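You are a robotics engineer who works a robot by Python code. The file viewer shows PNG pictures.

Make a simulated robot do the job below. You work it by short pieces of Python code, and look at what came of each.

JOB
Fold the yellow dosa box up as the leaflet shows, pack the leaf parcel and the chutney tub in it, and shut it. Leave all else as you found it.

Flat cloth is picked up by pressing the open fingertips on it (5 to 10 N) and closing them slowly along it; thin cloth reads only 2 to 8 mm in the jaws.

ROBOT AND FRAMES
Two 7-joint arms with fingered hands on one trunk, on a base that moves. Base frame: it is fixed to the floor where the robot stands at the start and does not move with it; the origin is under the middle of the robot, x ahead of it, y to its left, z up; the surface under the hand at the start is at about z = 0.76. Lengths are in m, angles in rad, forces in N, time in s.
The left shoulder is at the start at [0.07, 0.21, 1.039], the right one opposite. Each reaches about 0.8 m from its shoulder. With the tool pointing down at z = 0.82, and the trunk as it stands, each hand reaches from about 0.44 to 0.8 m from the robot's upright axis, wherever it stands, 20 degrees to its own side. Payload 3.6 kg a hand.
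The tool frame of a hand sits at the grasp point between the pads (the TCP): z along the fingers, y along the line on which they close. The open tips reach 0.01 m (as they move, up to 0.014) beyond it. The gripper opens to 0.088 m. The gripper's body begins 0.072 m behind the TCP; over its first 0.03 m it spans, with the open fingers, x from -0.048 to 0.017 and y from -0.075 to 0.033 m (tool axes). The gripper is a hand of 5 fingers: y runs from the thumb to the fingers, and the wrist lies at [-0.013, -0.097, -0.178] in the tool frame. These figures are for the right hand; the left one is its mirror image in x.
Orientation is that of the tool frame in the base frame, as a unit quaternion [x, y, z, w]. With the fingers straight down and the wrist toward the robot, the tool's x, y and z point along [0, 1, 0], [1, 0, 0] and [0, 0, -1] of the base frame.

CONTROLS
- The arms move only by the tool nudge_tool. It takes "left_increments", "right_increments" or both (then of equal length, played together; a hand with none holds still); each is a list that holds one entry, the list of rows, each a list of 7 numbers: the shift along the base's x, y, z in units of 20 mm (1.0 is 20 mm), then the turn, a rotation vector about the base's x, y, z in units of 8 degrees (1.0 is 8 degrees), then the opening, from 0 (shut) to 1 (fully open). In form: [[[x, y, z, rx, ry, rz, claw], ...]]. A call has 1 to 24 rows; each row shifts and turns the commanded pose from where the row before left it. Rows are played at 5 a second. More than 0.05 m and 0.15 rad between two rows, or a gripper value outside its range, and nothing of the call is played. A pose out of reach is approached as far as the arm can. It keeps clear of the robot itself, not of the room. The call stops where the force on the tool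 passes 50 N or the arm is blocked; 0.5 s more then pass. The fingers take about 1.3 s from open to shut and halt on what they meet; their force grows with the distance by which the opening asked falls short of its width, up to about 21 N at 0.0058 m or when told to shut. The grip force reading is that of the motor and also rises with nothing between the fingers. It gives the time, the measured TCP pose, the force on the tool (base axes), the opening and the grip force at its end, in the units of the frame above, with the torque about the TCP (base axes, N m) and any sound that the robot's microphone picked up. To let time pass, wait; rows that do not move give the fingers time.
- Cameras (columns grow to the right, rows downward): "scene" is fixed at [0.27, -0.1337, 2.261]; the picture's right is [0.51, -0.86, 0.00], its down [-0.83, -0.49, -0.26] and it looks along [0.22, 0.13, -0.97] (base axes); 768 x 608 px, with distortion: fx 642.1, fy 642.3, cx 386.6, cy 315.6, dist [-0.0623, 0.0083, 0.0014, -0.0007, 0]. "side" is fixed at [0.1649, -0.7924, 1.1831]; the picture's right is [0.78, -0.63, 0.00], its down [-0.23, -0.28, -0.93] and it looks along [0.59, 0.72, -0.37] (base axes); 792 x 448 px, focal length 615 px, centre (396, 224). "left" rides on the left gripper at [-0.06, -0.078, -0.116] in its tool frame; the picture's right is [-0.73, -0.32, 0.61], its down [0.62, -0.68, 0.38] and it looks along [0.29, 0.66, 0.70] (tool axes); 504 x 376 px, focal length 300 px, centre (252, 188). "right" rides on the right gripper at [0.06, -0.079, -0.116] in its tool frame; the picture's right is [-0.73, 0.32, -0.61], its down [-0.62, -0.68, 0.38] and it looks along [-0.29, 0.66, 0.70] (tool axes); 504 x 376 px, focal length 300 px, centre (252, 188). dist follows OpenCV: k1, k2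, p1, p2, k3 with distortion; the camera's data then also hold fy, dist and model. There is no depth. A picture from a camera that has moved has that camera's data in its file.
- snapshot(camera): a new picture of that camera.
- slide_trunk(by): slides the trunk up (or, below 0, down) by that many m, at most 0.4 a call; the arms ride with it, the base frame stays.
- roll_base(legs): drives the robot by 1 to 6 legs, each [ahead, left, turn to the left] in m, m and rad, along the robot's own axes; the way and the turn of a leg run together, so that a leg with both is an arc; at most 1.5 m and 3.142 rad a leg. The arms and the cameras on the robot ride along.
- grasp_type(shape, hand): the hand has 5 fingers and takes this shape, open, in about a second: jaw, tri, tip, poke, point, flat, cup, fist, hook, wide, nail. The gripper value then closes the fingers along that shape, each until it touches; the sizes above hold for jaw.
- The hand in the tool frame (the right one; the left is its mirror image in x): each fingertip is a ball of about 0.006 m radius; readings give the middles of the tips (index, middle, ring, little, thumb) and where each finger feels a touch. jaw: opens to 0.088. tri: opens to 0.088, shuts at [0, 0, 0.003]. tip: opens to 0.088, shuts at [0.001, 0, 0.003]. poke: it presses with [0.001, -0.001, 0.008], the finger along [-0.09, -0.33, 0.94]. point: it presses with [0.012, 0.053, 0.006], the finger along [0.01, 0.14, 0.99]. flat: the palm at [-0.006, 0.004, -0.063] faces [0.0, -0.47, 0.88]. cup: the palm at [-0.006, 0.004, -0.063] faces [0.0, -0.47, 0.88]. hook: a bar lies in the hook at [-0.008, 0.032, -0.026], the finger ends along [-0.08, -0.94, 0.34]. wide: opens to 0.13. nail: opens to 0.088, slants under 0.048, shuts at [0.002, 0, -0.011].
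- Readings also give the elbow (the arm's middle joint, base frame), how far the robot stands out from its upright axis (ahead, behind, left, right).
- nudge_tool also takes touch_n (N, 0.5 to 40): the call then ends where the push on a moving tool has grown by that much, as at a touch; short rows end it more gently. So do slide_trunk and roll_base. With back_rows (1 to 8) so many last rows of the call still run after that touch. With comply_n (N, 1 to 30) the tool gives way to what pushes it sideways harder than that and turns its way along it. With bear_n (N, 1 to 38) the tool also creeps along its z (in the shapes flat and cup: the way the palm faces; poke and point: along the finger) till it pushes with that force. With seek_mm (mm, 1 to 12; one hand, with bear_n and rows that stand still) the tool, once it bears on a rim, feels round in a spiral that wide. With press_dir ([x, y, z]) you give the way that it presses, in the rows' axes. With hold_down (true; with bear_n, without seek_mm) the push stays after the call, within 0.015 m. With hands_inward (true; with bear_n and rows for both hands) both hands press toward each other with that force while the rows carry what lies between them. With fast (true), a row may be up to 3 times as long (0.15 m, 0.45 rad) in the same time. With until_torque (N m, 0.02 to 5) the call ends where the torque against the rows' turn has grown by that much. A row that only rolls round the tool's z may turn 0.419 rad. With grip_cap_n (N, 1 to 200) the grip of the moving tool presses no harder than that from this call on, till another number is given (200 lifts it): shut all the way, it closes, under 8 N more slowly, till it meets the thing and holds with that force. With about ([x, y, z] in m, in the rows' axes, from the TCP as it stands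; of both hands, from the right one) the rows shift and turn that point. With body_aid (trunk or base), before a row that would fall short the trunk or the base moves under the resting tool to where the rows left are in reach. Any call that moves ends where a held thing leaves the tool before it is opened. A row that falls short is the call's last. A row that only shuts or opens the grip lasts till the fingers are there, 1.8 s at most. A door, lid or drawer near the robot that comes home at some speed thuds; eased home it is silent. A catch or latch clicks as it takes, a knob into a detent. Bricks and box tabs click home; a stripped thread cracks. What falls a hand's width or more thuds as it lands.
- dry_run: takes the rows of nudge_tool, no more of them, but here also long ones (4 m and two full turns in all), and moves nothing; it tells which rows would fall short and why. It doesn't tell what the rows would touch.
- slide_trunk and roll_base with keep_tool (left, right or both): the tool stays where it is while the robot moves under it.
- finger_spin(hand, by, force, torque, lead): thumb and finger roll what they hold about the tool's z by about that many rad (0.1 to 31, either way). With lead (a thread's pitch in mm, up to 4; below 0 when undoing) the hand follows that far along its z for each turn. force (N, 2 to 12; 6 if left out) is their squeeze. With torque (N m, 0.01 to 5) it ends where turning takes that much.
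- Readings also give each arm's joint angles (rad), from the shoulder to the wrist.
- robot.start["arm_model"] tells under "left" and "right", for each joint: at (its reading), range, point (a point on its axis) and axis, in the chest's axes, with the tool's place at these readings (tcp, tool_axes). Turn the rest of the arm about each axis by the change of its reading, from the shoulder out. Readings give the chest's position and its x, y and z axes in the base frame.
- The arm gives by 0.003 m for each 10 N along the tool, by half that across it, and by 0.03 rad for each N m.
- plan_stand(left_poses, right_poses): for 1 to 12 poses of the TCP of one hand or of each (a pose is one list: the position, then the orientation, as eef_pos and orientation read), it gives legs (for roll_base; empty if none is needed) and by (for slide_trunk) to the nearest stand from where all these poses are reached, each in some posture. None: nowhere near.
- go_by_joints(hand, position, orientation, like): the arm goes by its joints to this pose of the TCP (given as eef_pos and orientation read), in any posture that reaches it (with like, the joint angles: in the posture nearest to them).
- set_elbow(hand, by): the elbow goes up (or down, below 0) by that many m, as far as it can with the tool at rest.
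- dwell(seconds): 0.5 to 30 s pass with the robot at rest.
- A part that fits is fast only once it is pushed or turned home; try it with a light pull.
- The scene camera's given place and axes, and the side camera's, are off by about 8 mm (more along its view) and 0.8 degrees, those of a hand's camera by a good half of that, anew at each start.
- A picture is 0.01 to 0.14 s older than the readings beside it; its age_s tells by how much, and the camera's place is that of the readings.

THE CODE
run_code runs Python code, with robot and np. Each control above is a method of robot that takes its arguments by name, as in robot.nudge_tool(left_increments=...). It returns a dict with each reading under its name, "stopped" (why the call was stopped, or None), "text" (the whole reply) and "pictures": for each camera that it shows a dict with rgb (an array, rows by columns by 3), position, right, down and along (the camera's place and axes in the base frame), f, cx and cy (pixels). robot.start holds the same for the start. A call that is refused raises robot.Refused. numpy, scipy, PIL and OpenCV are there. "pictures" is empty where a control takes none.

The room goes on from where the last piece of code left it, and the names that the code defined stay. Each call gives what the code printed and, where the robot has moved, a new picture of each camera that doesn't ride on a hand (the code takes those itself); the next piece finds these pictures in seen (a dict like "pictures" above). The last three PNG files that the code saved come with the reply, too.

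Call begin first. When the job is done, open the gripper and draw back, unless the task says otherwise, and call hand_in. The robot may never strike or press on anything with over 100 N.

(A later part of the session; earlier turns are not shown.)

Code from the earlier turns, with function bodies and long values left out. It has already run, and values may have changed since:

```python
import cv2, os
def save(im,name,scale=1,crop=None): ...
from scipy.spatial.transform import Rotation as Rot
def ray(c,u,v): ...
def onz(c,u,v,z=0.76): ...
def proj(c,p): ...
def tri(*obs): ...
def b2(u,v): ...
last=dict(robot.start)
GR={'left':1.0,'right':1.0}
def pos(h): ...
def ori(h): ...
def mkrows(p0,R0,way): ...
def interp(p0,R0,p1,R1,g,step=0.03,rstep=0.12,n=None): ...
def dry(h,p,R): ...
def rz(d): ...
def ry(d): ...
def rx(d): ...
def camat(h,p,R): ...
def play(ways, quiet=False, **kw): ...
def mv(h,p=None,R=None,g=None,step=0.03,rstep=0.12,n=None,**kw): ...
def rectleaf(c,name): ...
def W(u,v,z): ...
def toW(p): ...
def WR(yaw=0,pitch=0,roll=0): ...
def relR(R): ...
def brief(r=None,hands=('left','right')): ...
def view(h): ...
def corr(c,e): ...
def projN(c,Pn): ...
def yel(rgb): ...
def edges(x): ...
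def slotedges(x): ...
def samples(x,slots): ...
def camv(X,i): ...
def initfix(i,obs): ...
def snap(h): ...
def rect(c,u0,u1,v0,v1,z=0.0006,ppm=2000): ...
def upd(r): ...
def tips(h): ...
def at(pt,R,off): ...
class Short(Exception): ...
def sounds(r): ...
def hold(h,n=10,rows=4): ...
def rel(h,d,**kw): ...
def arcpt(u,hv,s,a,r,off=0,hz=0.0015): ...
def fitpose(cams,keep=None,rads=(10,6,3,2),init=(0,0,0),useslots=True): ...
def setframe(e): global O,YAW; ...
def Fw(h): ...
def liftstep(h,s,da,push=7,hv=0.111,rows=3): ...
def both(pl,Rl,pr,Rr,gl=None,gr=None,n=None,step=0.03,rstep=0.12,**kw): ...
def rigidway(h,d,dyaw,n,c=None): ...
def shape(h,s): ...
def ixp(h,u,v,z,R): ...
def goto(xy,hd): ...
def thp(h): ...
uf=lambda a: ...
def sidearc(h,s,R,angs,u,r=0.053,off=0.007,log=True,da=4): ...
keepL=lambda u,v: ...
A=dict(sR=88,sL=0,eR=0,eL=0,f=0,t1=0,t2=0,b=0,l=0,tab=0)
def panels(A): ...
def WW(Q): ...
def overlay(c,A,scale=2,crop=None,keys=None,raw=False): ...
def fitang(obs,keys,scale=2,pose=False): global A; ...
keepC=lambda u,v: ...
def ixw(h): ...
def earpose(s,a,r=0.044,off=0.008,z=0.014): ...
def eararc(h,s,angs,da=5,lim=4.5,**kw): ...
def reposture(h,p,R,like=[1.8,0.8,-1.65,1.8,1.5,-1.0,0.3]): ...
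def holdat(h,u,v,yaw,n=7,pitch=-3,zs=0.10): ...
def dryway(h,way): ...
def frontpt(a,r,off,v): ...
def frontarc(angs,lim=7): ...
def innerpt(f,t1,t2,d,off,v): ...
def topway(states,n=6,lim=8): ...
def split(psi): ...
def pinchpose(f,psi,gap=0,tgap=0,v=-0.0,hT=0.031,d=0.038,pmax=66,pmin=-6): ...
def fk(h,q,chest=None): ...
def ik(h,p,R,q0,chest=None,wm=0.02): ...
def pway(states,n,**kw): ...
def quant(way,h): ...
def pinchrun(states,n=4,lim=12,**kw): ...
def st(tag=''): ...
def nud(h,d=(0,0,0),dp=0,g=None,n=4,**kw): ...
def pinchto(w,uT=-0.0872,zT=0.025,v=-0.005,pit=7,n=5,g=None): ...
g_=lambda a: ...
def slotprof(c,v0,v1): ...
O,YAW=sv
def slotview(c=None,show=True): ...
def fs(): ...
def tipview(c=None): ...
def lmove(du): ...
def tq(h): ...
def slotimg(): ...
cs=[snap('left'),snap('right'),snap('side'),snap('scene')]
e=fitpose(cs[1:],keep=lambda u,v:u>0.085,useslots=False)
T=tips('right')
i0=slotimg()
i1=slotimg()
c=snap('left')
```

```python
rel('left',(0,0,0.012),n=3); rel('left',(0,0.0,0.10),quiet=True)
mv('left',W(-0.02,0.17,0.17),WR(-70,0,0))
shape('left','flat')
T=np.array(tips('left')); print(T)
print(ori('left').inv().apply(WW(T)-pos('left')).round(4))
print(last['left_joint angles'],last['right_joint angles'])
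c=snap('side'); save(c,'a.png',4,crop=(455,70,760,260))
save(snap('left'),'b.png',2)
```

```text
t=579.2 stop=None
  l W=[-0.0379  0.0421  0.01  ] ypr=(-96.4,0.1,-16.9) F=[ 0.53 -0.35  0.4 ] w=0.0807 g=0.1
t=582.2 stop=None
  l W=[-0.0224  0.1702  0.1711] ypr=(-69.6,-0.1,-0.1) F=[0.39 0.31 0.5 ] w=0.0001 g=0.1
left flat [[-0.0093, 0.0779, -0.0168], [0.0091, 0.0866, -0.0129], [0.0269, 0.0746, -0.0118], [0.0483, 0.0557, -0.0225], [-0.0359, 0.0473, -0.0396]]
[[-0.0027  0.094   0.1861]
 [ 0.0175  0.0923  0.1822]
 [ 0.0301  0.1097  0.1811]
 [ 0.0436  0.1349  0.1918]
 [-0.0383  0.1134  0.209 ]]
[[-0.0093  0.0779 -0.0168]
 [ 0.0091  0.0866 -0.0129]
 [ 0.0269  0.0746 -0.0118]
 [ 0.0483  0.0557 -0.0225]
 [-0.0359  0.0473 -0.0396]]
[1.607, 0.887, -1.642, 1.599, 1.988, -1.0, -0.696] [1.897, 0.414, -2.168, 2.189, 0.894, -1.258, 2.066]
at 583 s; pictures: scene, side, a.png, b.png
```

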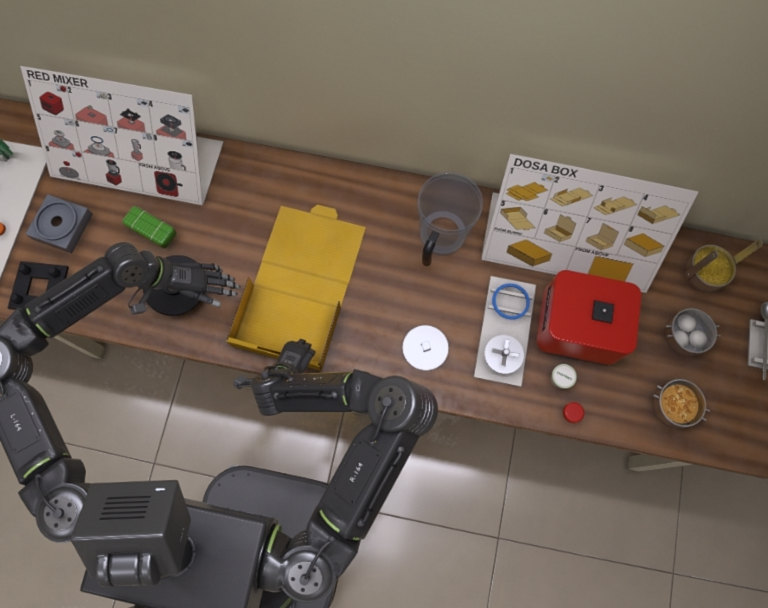

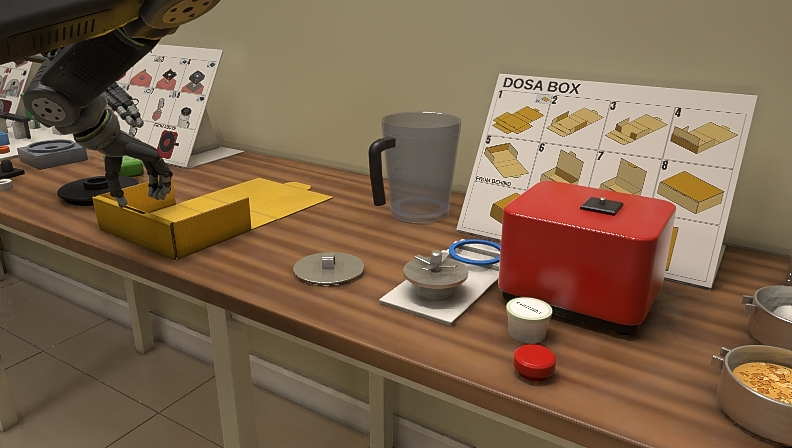

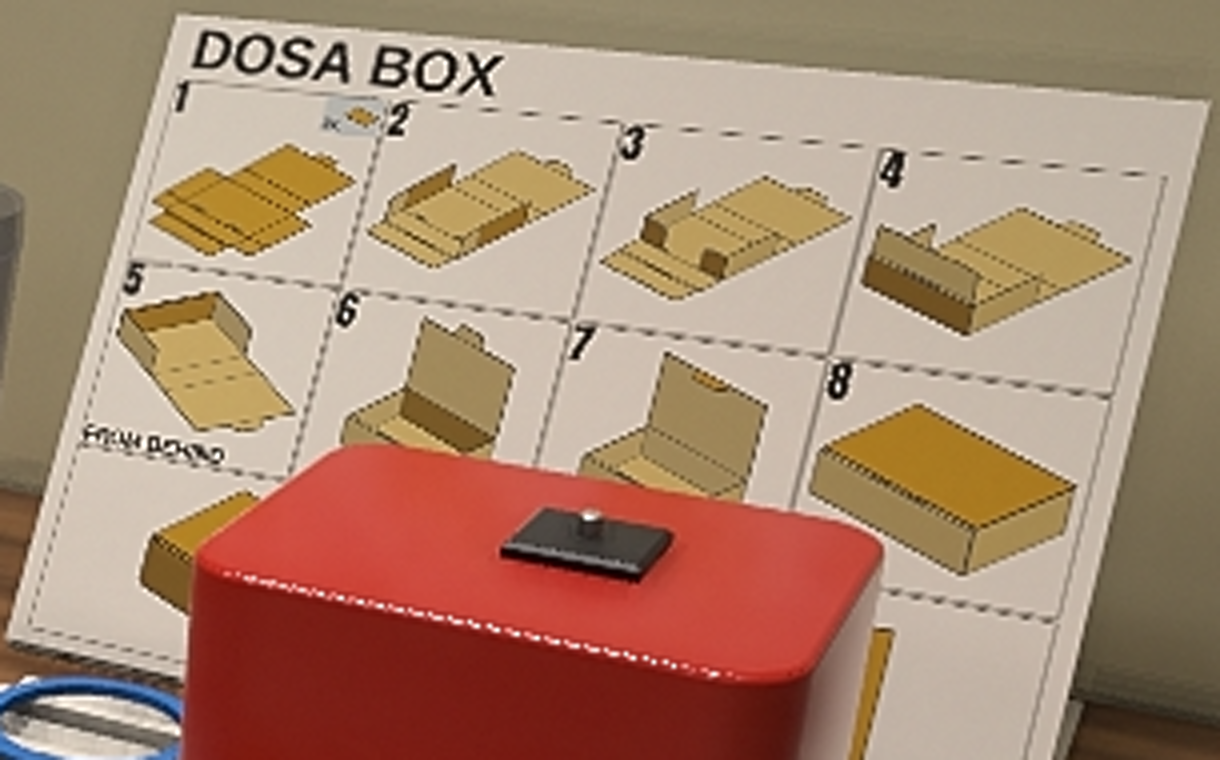

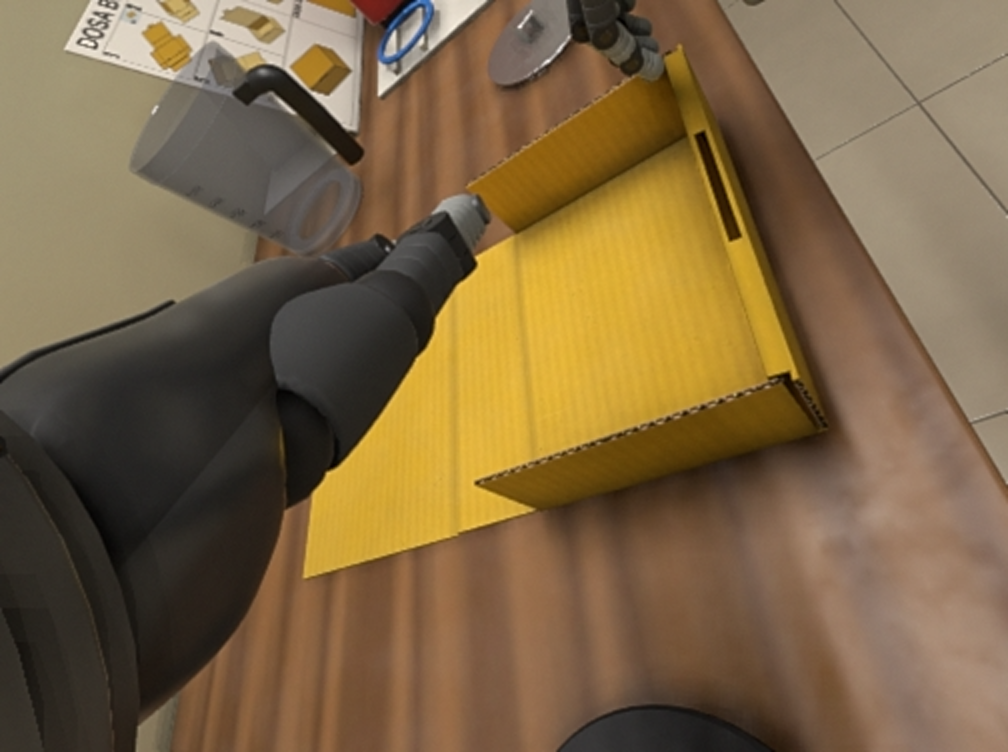

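```python
cs=[snap('left'),snap('right'),snap('side'),snap('scene')]
e=fitpose(cs,keep=lambda u,v:u>0.085,useslots=False); setframe(e)
print(GR)
FI=np.array([-0.0093,0.0779,-0.0168])
print(toW(np.r_[last['robot x, y, heading'][:2],0]))
for yaw,p in((-85,8),(-80,0)):
    R=WR(yaw,p)
    way=[(at(W(0.17,0.14,0.06),R,FI),R,1),(at(W(0.17,0.14,0.012),R,FI),R,1),(at(W(0.17,0.095,0.012),R,FI),R,1)]
    for a in (20,45,70,90):
        a=np.radians(a); way.append((at(W(0.0805+0.09*np.cos(a)+0.008*np.sin(a),0.095,0.09*np.sin(a)-0.008*np.cos(a)),R,FI),R,1))
    print(dryway('left',way))
save(overlay(cs[0],A),'a.png')
```

```text
fit [-0.0015  0.0009] -0.20051599728361189 [21, 23, 36, 34] med 0.11
frame [0.5191 0.2592 0.76  ] 14.717639075627515
{'left': 1.0, 'right': 0.45}
[-0.5503 -0.0343 -0.76  ]
  dry: left hand would fall short: row 1, 2, 3, 4, 5, 6, 7 (row 1: joint 6 at its end (1 is at the shoulder); short by 0.101 m and 0.122 rad; no clear posture reaches the last pose from here; it does with the base 0.1 m ahead and 0.0 to the left; it does with the tool turned by [0.471, -0.227, 0.052] rad about the base axes; with body_
None
  dry: left hand would fall short: row 1, 2, 3, 4, 5, 6 (row 1: the arm is stretched; short by 0.084 m and 0.07 rad; another posture of the arm reaches the last pose; with body_aid the robot looks for a place from which the rows are in reach)
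None
at 583 s; pictures: scene, side, a.png
```

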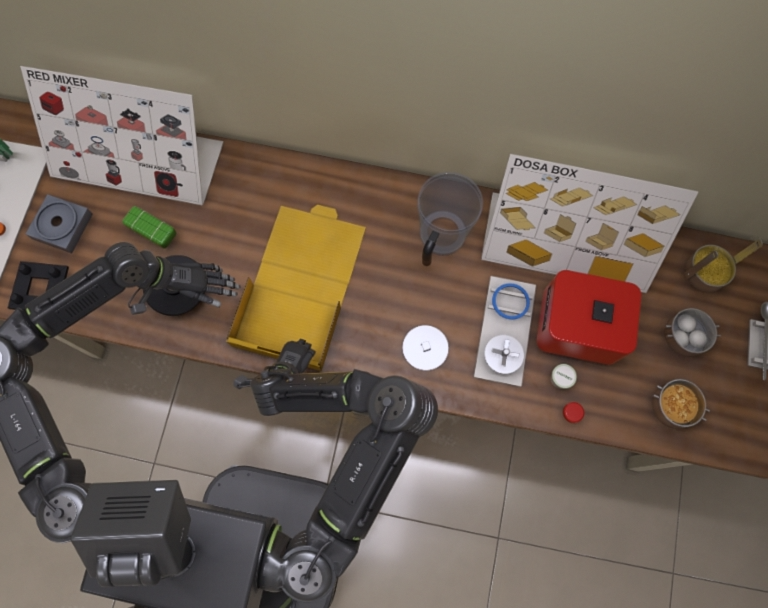

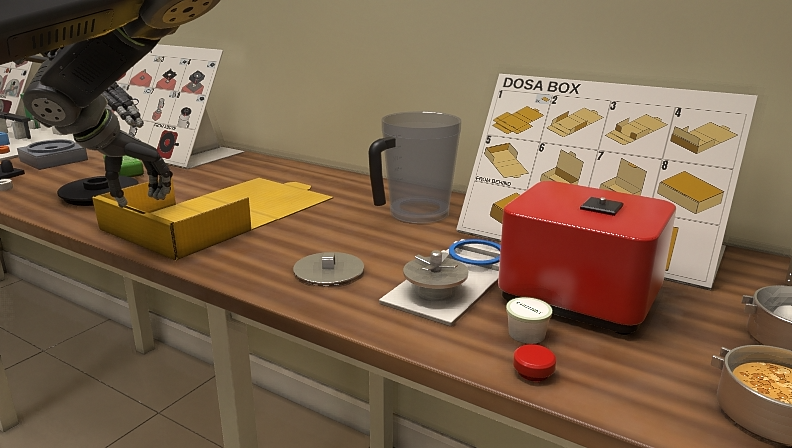

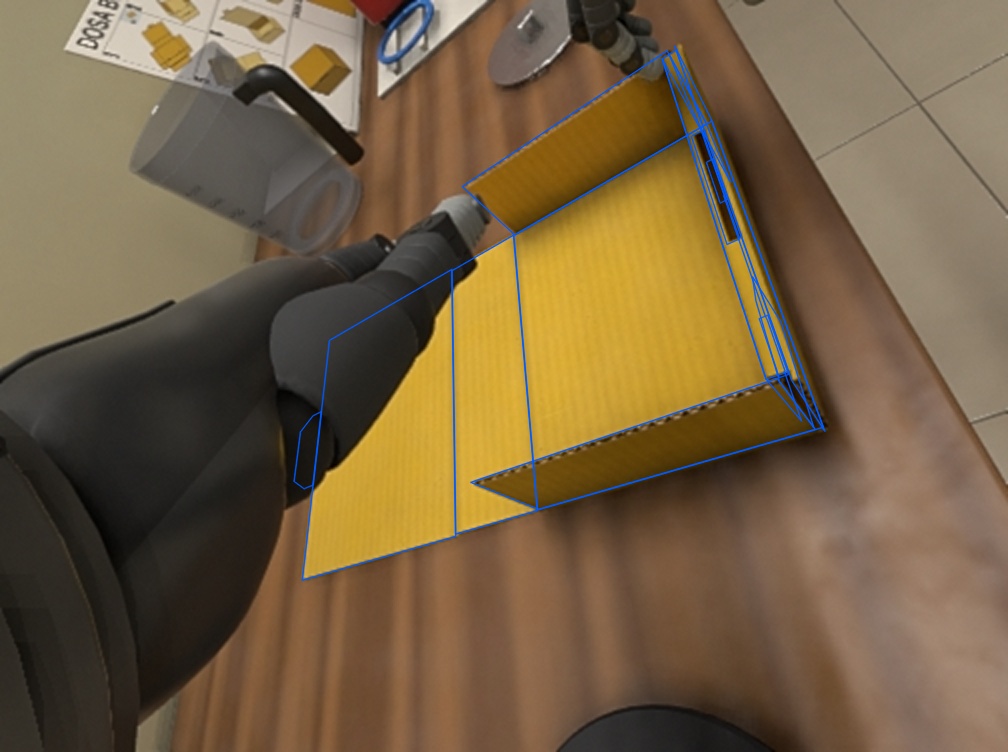

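```python
rel('right',(0.02,0,0.06),quiet=True)
print([l for l in last['text'].split('\n') if 'out' in l][:2])
goto(W(-0.50,0.11,0)[:2],YAW-24)
brief()
for yaw,p in((-85,8),(-80,0)):
    R=WR(yaw,p)
    way=[(at(W(0.17,0.14,0.06),R,FI),R,1),(at(W(0.17,0.14,0.012),R,FI),R,1),(at(W(0.17,0.095,0.012),R,FI),R,1)]
    for a in (20,45,70,90):
        a=np.radians(a); way.append((at(W(0.0805+0.09*np.cos(a)+0.008*np.sin(a),0.095,0.09*np.sin(a)-0.008*np.cos(a)),R,FI),R,1))
    dryway('left',way)
dryway('right',[(W(-0.074,0,0.12),WR(0,0),.5),(W(-0.074,0,0.04),WR(0,0),.5),(W(-0.06,0,0.13),WR(0,-12),.5),(W(-0.01,0,0.01),WR(0,0),.5)])
```

```text
["right joints allow a turn about the tool's z of: [1.571, -1.047]", 'stands out: [0.615, 0.267, 0.499, 0.393]']
[0.0055, 0.2387, -0.173] None
t=588.1 stop=None
  l W=[0.0636 0.0373 0.1705] ypr=(-98.0,-0.1,0.0) F=[-0.02  0.32  0.1 ] w=0.0000 g=0.1
  r W=[-0.097  -0.1363  0.1637] ypr=(-29.8,-0.3,0.0) F=[ 0.82 -0.01 -0.5 ] w=0.0402 g=0.1
  dry: every row is in reach
  dry: every row is in reach
  dry: every row is in reach
at 588 s; pictures: scene, side
```

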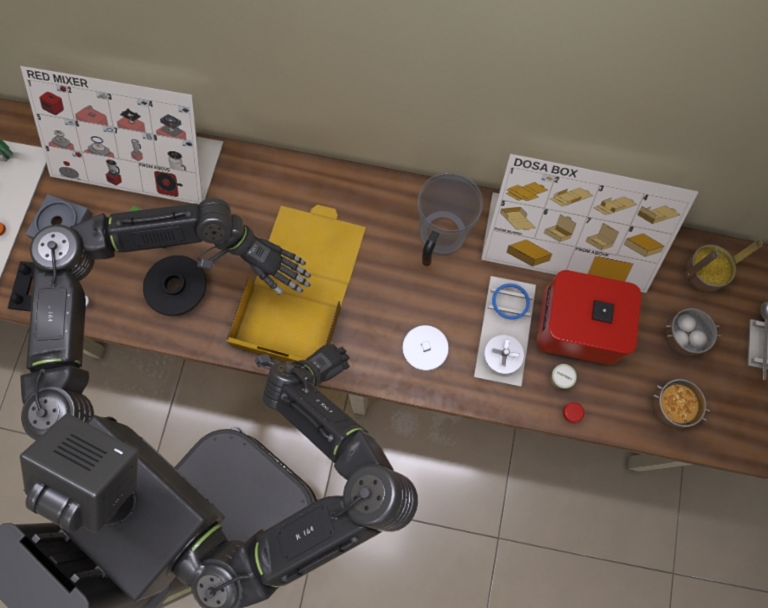

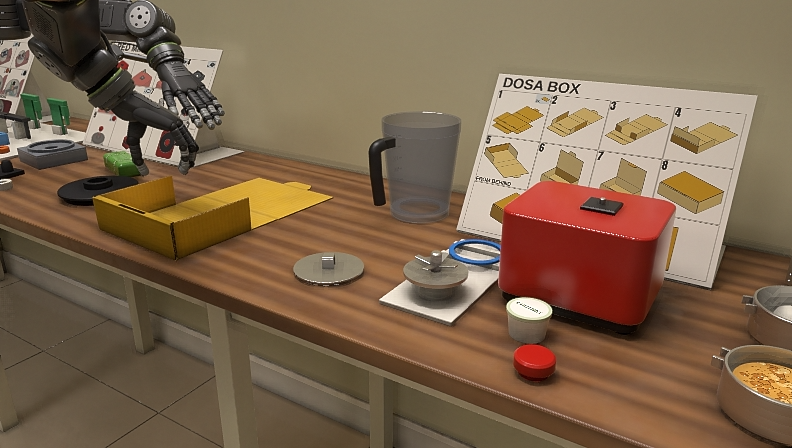

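```python
RL=WR(-85,6)
mv('left',at(W(0.165,0.14,0.12),RL,FI),RL,quiet=True)
mv('left',at(W(0.165,0.14,0.03),RL,FI),RL,step=0.015)
print(tips('left'))
mv('right',W(-0.073,0.008,0.10),WR(0,0),g=0.45)
cs=[snap('left'),snap('right'),snap('side'),snap('scene')]
save(overlay(cs[0],A),'a.png'); save(overlay(cs[1],A),'b.png')
```

```text
t=592.6 stop=None
  l W=[0.1691 0.2145 0.0048] ypr=(-85.0,5.9,0.0) F=[-0.58  0.56 -0.1 ] w=0.0000 g=0.1
[[0.1663 0.1355 0.0334]
 [0.1858 0.1295 0.0301]
 [0.2031 0.1369 0.0337]
 [0.2198 0.1592 0.0415]
 [0.1386 0.169  0.0493]]
t=594.4 stop=None
  r W=[-0.0725  0.0093  0.1002] ypr=(-0.2,-0.1,0.1) F=[ 1.26 -0.33  0.8 ] w=0.0402 g=0.0
at 594 s; pictures: scene, side, a.png, b.png
```

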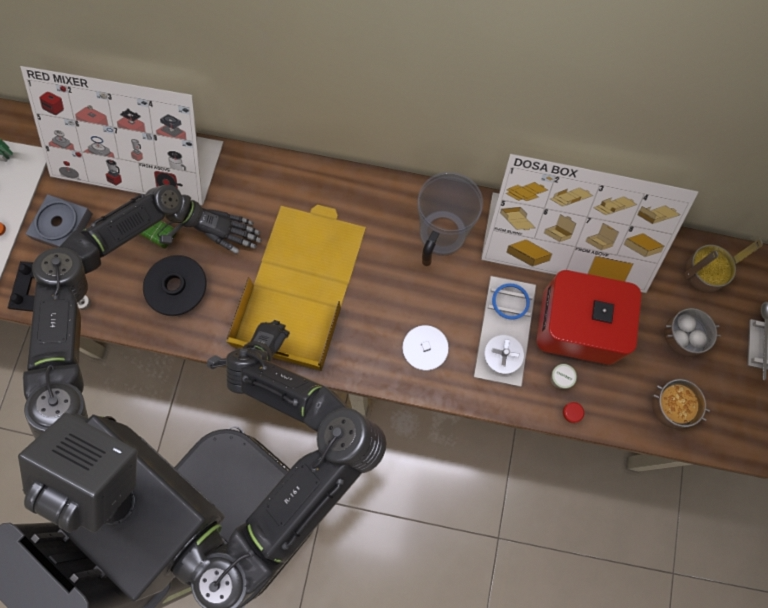

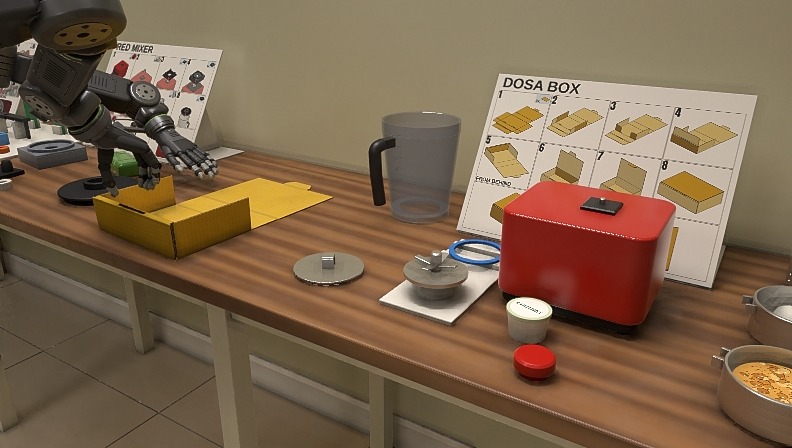

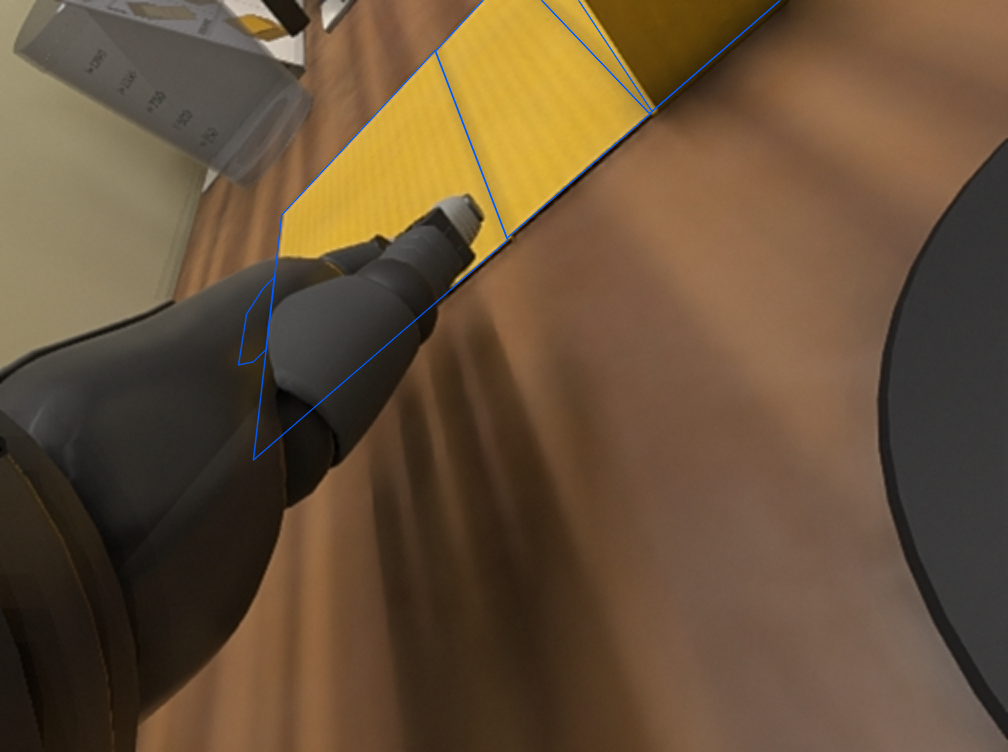

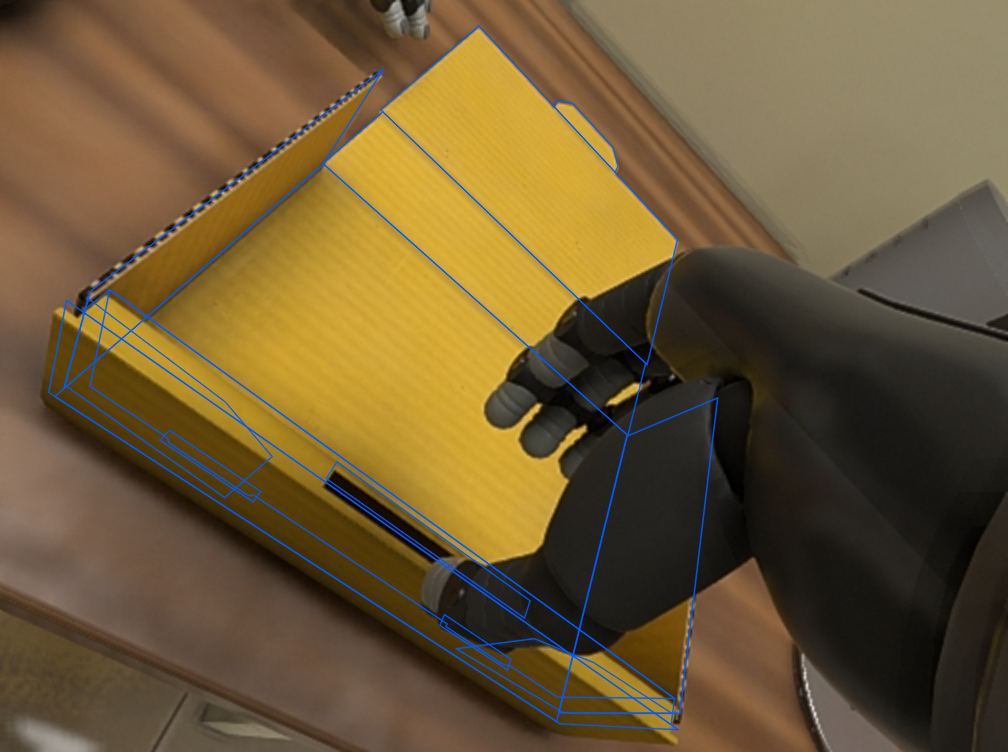

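```python
mv('right',W(-0.076,0.008,0.043),WR(0,0),step=0.015,quiet=True)
mv('right',g=0.0,n=1,grip_cap_n=12); mv('right',n=3)
P0=(pos('right').copy(),ori('right'))
def about_v(p,R,c,deg):   # positive: front goes up
    Q=Rot.from_rotvec(rz(YAW).apply([0,np.radians(deg),0])); return (c+Q.apply(p-c),Q*R)
way=[about_v(*P0,W(0.33,0,0),a)+(0,) for a in np.linspace(0,13,10)[1:]]
play({'right':way})
mv('left',at(W(0.165,0.145,0.010),RL,FI),RL,step=0.006,touch_n=3); print(tips('left'))
save(snap('left'),'a.png',2); save(snap('side'),'b.png',3,crop=(60,100,360,280))
```

```text
t=597.4 stop=None
  r W=[-0.0764  0.0094  0.0412] ypr=(0.6,-0.1,0.1) Fm=[-0.01  0.17  0.11] w=0.0050 g=12.4 right_touch=[[0.0052, 0.0064, 0.0041], [-0.0088, 0.0048, 0.0024], [-0.023, 0.0031, -0.0007], [-0.0363, 0.0014, -0.0096], [0.0001, -0.0067, 0.0031]]
t=598.1 stop=None
  r W=[-0.0764  0.0094  0.0413] ypr=(0.6,0.0,0.2) Fm=[ 0.08  0.25 -0.35] w=0.0050 g=11.8 right_touch=[[0.0046, 0.0061, 0.0041], [-0.008, 0.0041, 0.0027], [-0.0225, 0.0027, 0.0007], [-0.0361, 0.0006, -0.0101], [0.0002, -0.0056, 0.0028]]
t=600.5 stop=None
  r W=[-0.0572  0.0077  0.1359] ypr=(0.2,-12.9,0.2) F=[ 0.13  0.48 -0.9 ] w=0.0048 g=11.9 right_touch=[[0.0046, 0.0052, 0.0043], [-0.0087, 0.0035, 0.0023], [-0.0217, 0.0034, 0.0002], [-0.0348, 0.0023, -0.0097], [-0.0002, -0.0064, 0.0032]]
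t=601.8 stop=None
  l W=[ 0.1671  0.223  -0.014 ] ypr=(-85.0,5.9,0.0) F=[-0.1   0.03 -0.6 ] w=0.0000 g=0.1
[[0.1643 0.144  0.0146]
 [0.1838 0.138  0.0113]
 [0.2011 0.1454 0.0149]
 [0.2178 0.1677 0.0227]
 [0.1365 0.1775 0.0305]]
at 602 s; pictures: scene, side, a.png, b.png
```

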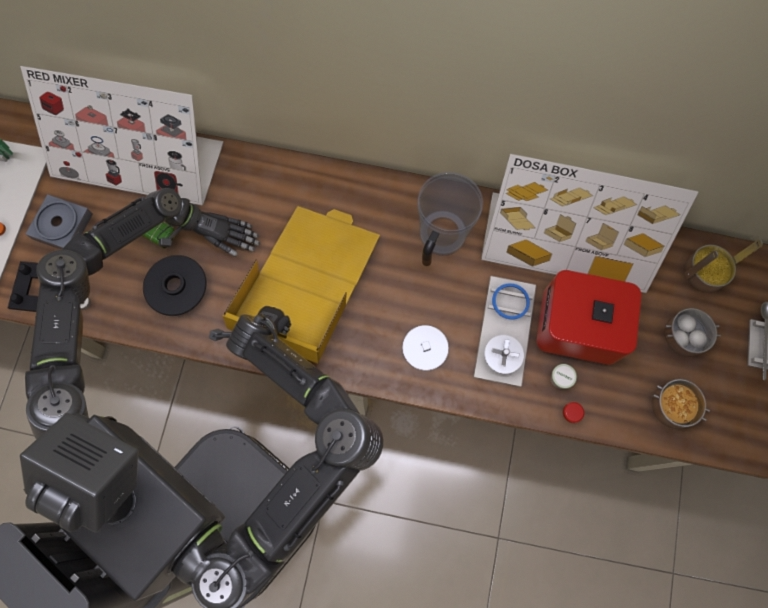

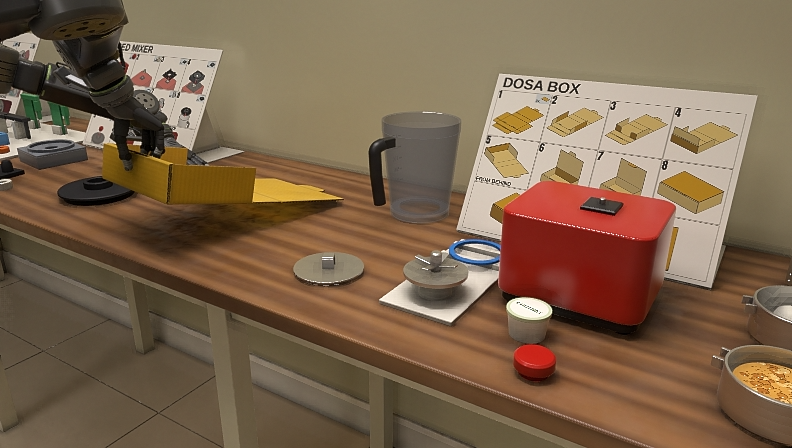

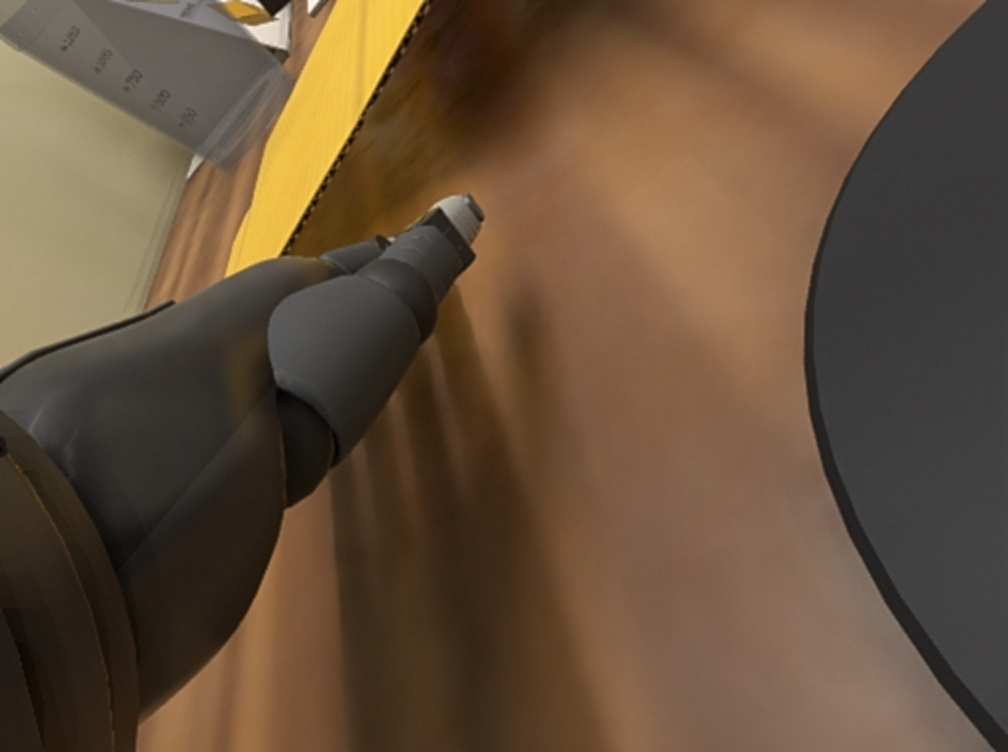

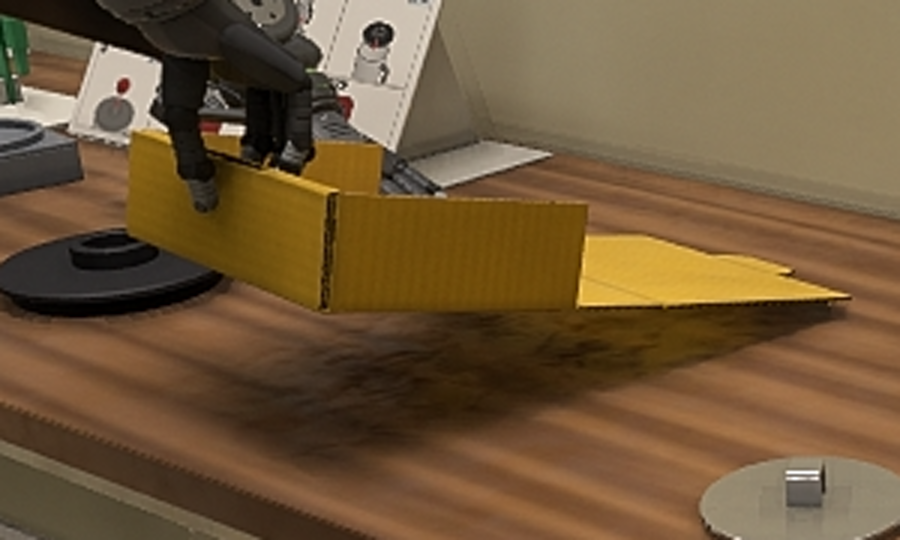

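```python
mv('right',R=rz(7)*ori('right'),n=6)
def tiltW(Q,deg=13):
    return Rot.from_rotvec([0,np.radians(deg),0]).apply(np.array(Q)-[0.33,0,0])+[0.33,0,0]
def overlayT(c,fn,scale=2,crop=None):
    im=cv2.resize(c['rgb'],None,fx=scale,fy=scale,interpolation=cv2.INTER_CUBIC)
    for k,Q in panels(A).items():
        if k[0]=='e' or k.startswith('slot') or k=='t2': continue
        Q=WW(fn(Q))
        for a,b in zip(Q,np.roll(Q,-1,0)):
            L=a+np.linspace(0,1,12)[:,None]*(b-a); L=L[(L-c['position'])@c['along']>0.02]
            if len(L)<2: continue
            uv=((projN(c,L)+.5)*scale-.5)*16
            cv2.polylines(im,[np.clip(uv,-1e6,1e6).astype(np.int32)],False,(0,90,255),1,cv2.LINE_AA,4)
    if crop: im=im[crop[1]*scale:crop[3]*scale,crop[0]*scale:crop[2]*scale]
    return im
save(overlayT(snap('scene'),tiltW,4,(190,180,400,380)),'a.png'); save(overlayT(snap('side'),tiltW,3,(60,100,360,280)),'b.png'); save(overlayT(snap('right'),tiltW),'c.png')
```

```text
t=603.3 stop=None
  r W=[-0.0574  0.0071  0.135 ] ypr=(7.2,-13.2,0.1) F=[ 0.17 -0.15 -0.9 ] w=0.0048 g=12.0 right_touch=[[0.0054, 0.0051, 0.0034], [-0.0091, 0.004, 0.0029], [-0.0235, 0.0029, -0.0013], None, [-0.0009, -0.0076, 0.0041]]
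at 603 s; pictures: scene, side, a.png, b.png, c.png
```

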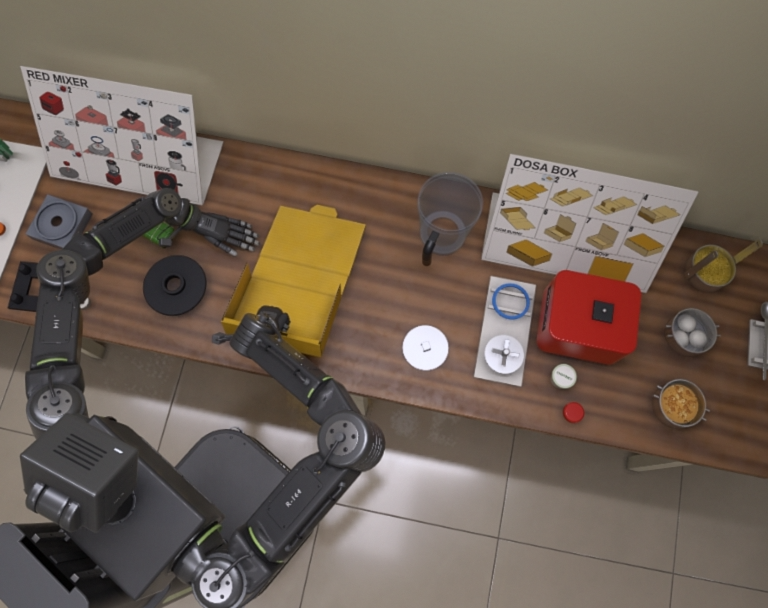

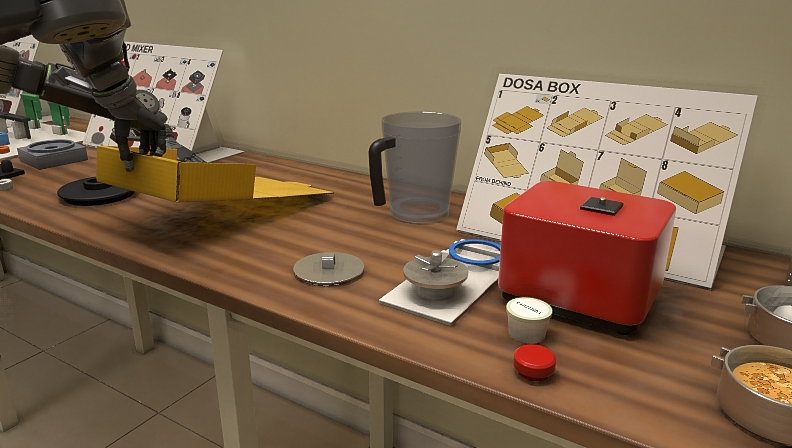

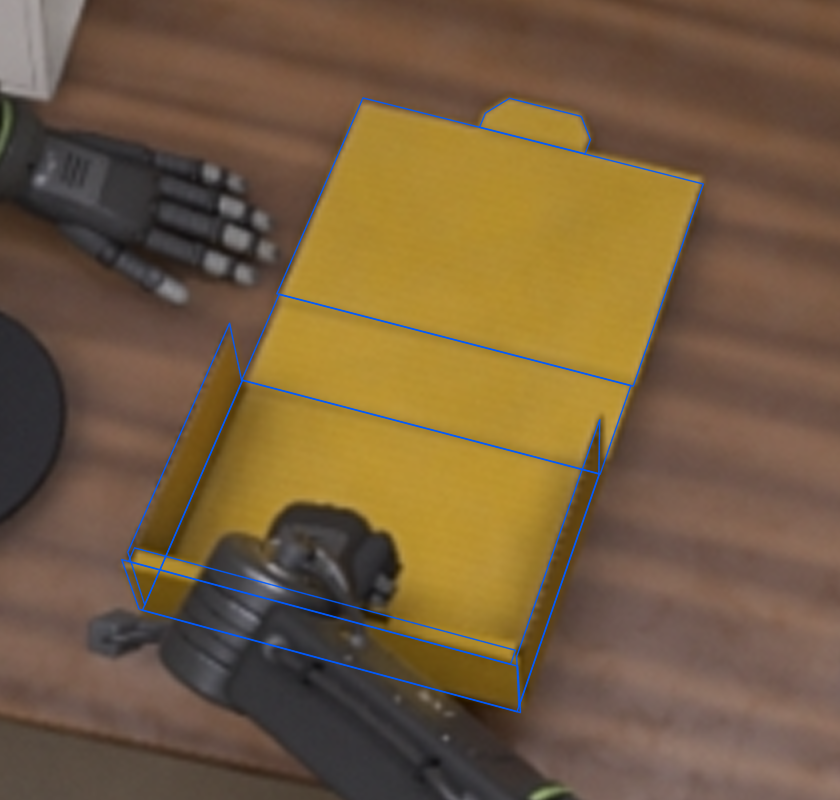

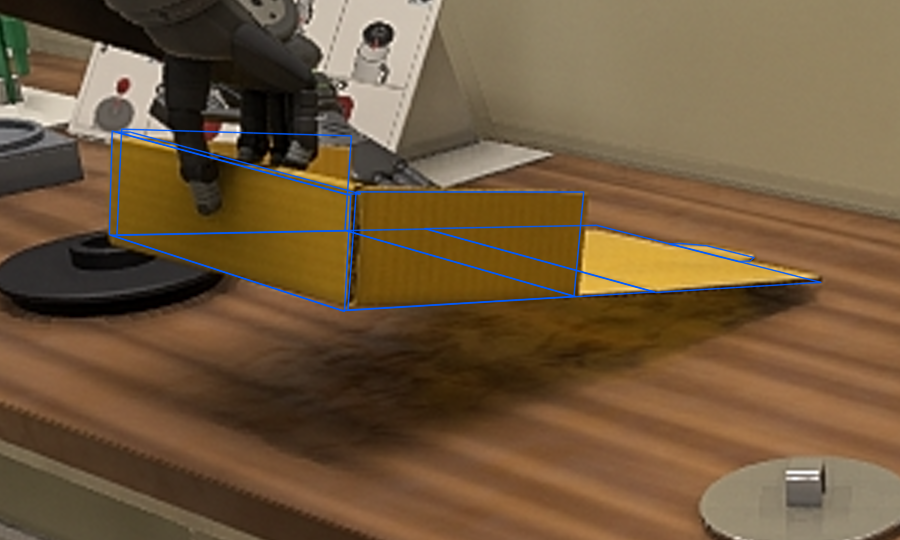

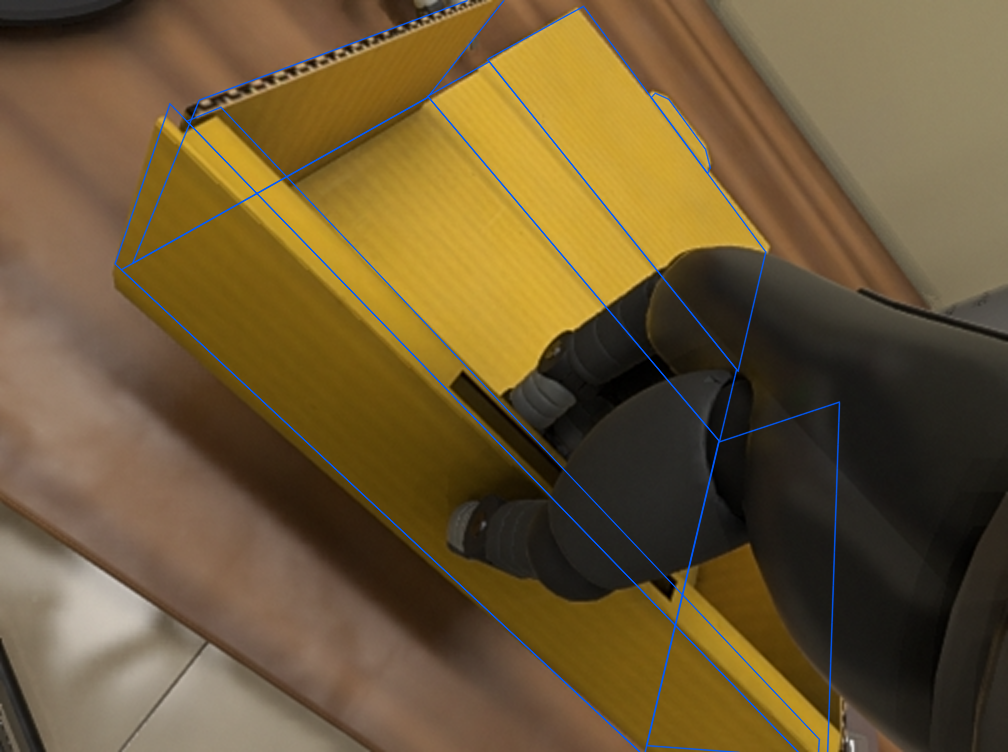

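```python
FI=ori('left').inv().apply(WW(np.array(tips('left')))[0]-pos('left')); print(FI)
mv('left',at(W(0.158,0.14,0.013),RL,FI),RL,step=0.006,touch_n=3,quiet=True)
mv('left',at(W(0.158,0.094,0.013),RL,FI),RL,step=0.006,touch_n=2); print(tips('left'))
P1=(pos('right').copy(),ori('right'))
way=[about_v(*P1,W(0.33,0,0),-a)+(0,) for a in np.linspace(0,7,7)[1:]]
play({'right':way})
save(snap('left'),'a.png',2); save(snap('side'),'b.png',3,crop=(60,100,360,280)); save(snap('scene'),'c.png',4,(190,180,400,380))
```

```text
[-0.0097  0.081  -0.0203]
t=606.8 stop=None
  l W=[ 0.1615  0.1741 -0.0158] ypr=(-84.9,6.4,-0.1) F=[-0.37 -0.63  0.3 ] w=0.0000 g=0.0
[[0.1589 0.0953 0.0134]
 [0.178  0.0875 0.011 ]
 [0.1957 0.0968 0.0137]
 [0.2123 0.1192 0.0213]
 [0.1311 0.1289 0.0291]]
t=609.4 stop=None
  r W=[-0.0706  0.006   0.0865] ypr=(7.0,-6.3,-0.8) F=[-0.19  0.05  0.8 ] w=0.0051 g=12.0 right_touch=[[0.0061, 0.0067, 0.0028], [-0.0076, 0.0041, 0.0037], [-0.0219, 0.0023, 0.0001], None, [-0.001, -0.0076, 0.0038]]
at 609 s; pictures: scene, side, a.png, b.png, c.png
```

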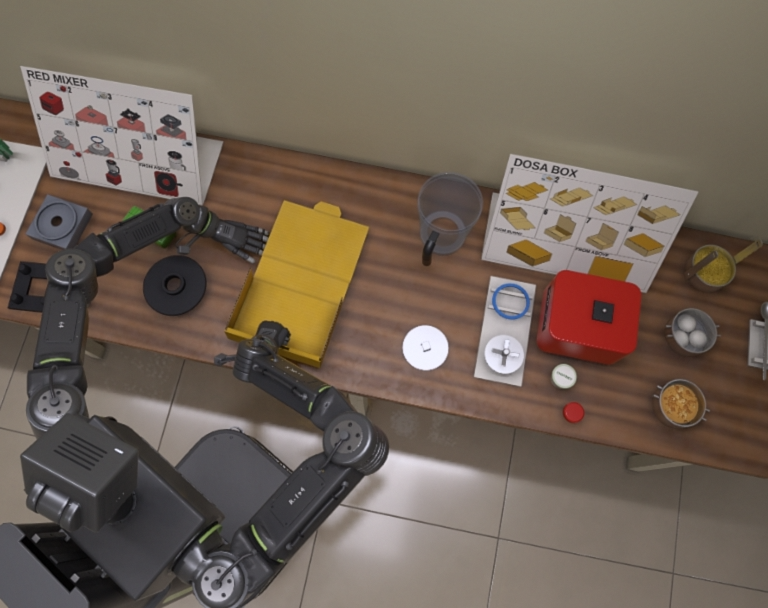

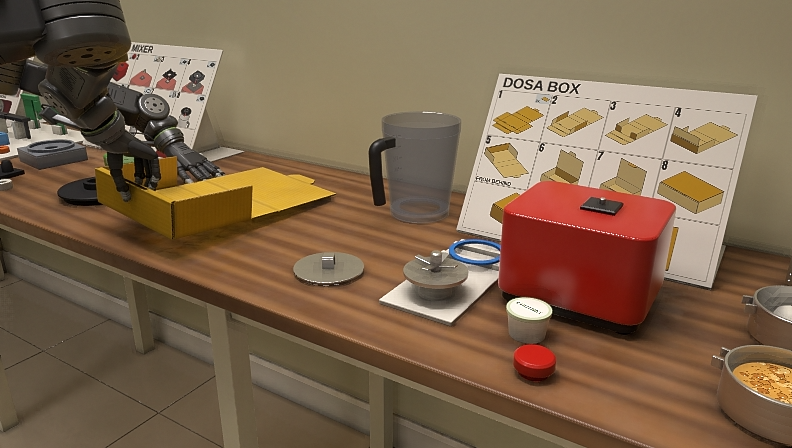

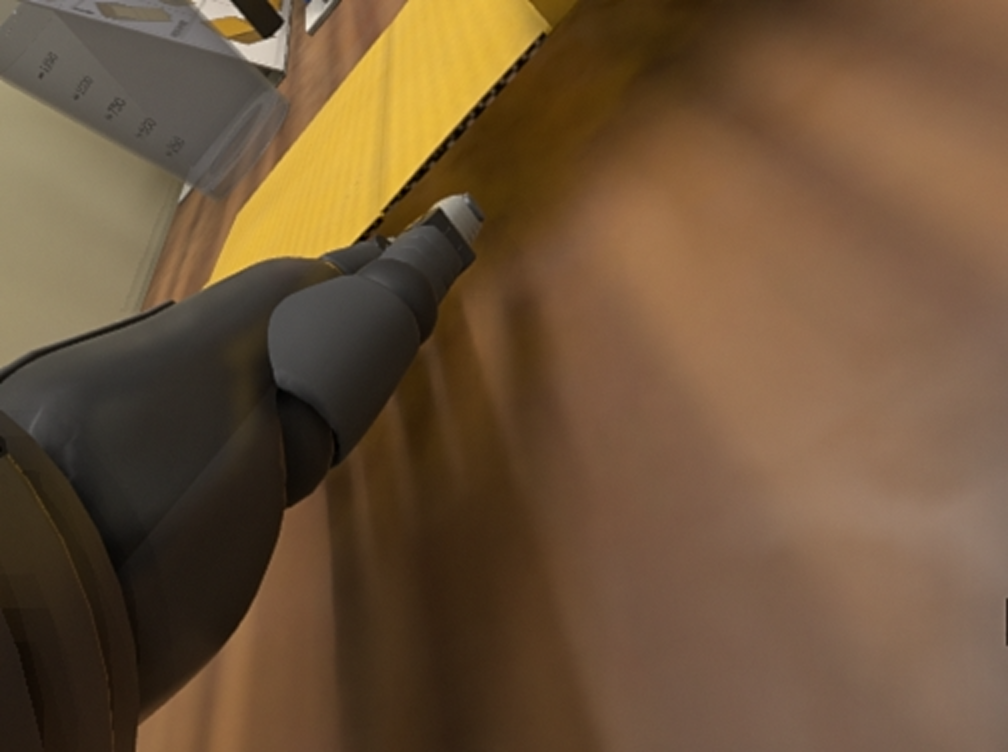

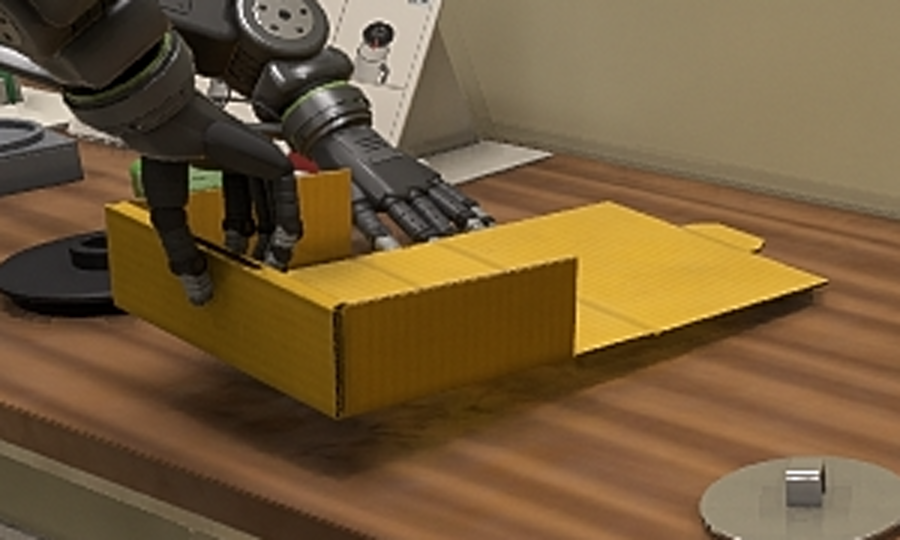

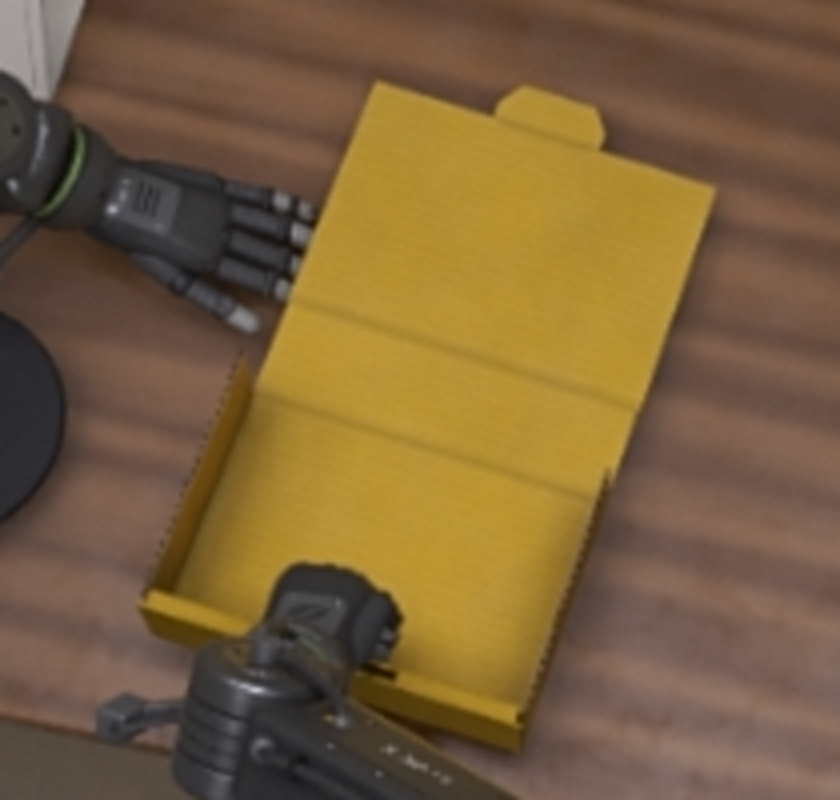

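```python
rel('left',(0,-0.006,0),n=3,quiet=True)
mv('right',W(-0.080,0.008,0.05),WR(8,3),step=0.005,touch_n=3)
rel('right',(0,0,-0.009),step=0.002,touch_n=3)
save(snap('left'),'a.png',2); save(snap('side'),'b.png',3,crop=(60,100,360,280)); save(snap('scene'),'c.png',4,(190,180,400,380))
```

```text
t=612.8 stop=None
  r W=[-0.0816  0.0095  0.0486] ypr=(8.1,2.9,0.2) F=[ 0.55 -0.25  0.2 ] w=0.0039 g=11.7 right_touch=[[0.0065, 0.006, 0.0032], [-0.0082, 0.0037, 0.0034], [-0.0218, 0.0004, -0.001], None, [-0.0013, -0.0069, 0.0032]]
t=614.6 stop=stopped in row 5 (right hand): the force on the tool changed by as much as was asked; the commanded pose now lies on the row's line, as far along as the tool got
  r W=[-0.0801  0.0097  0.0431] ypr=(8.1,2.9,0.2) F=[-0.68 -0.23  0.3 ] w=0.0038 g=12.3 right_touch=[[0.006, 0.0059, 0.0049], [-0.008, 0.0033, 0.0038], [-0.0219, 0.0001, -0.0001], None, [-0.0015, -0.0076, 0.0027]]
at 615 s; pictures: scene, side, a.png, b.png, c.png
```

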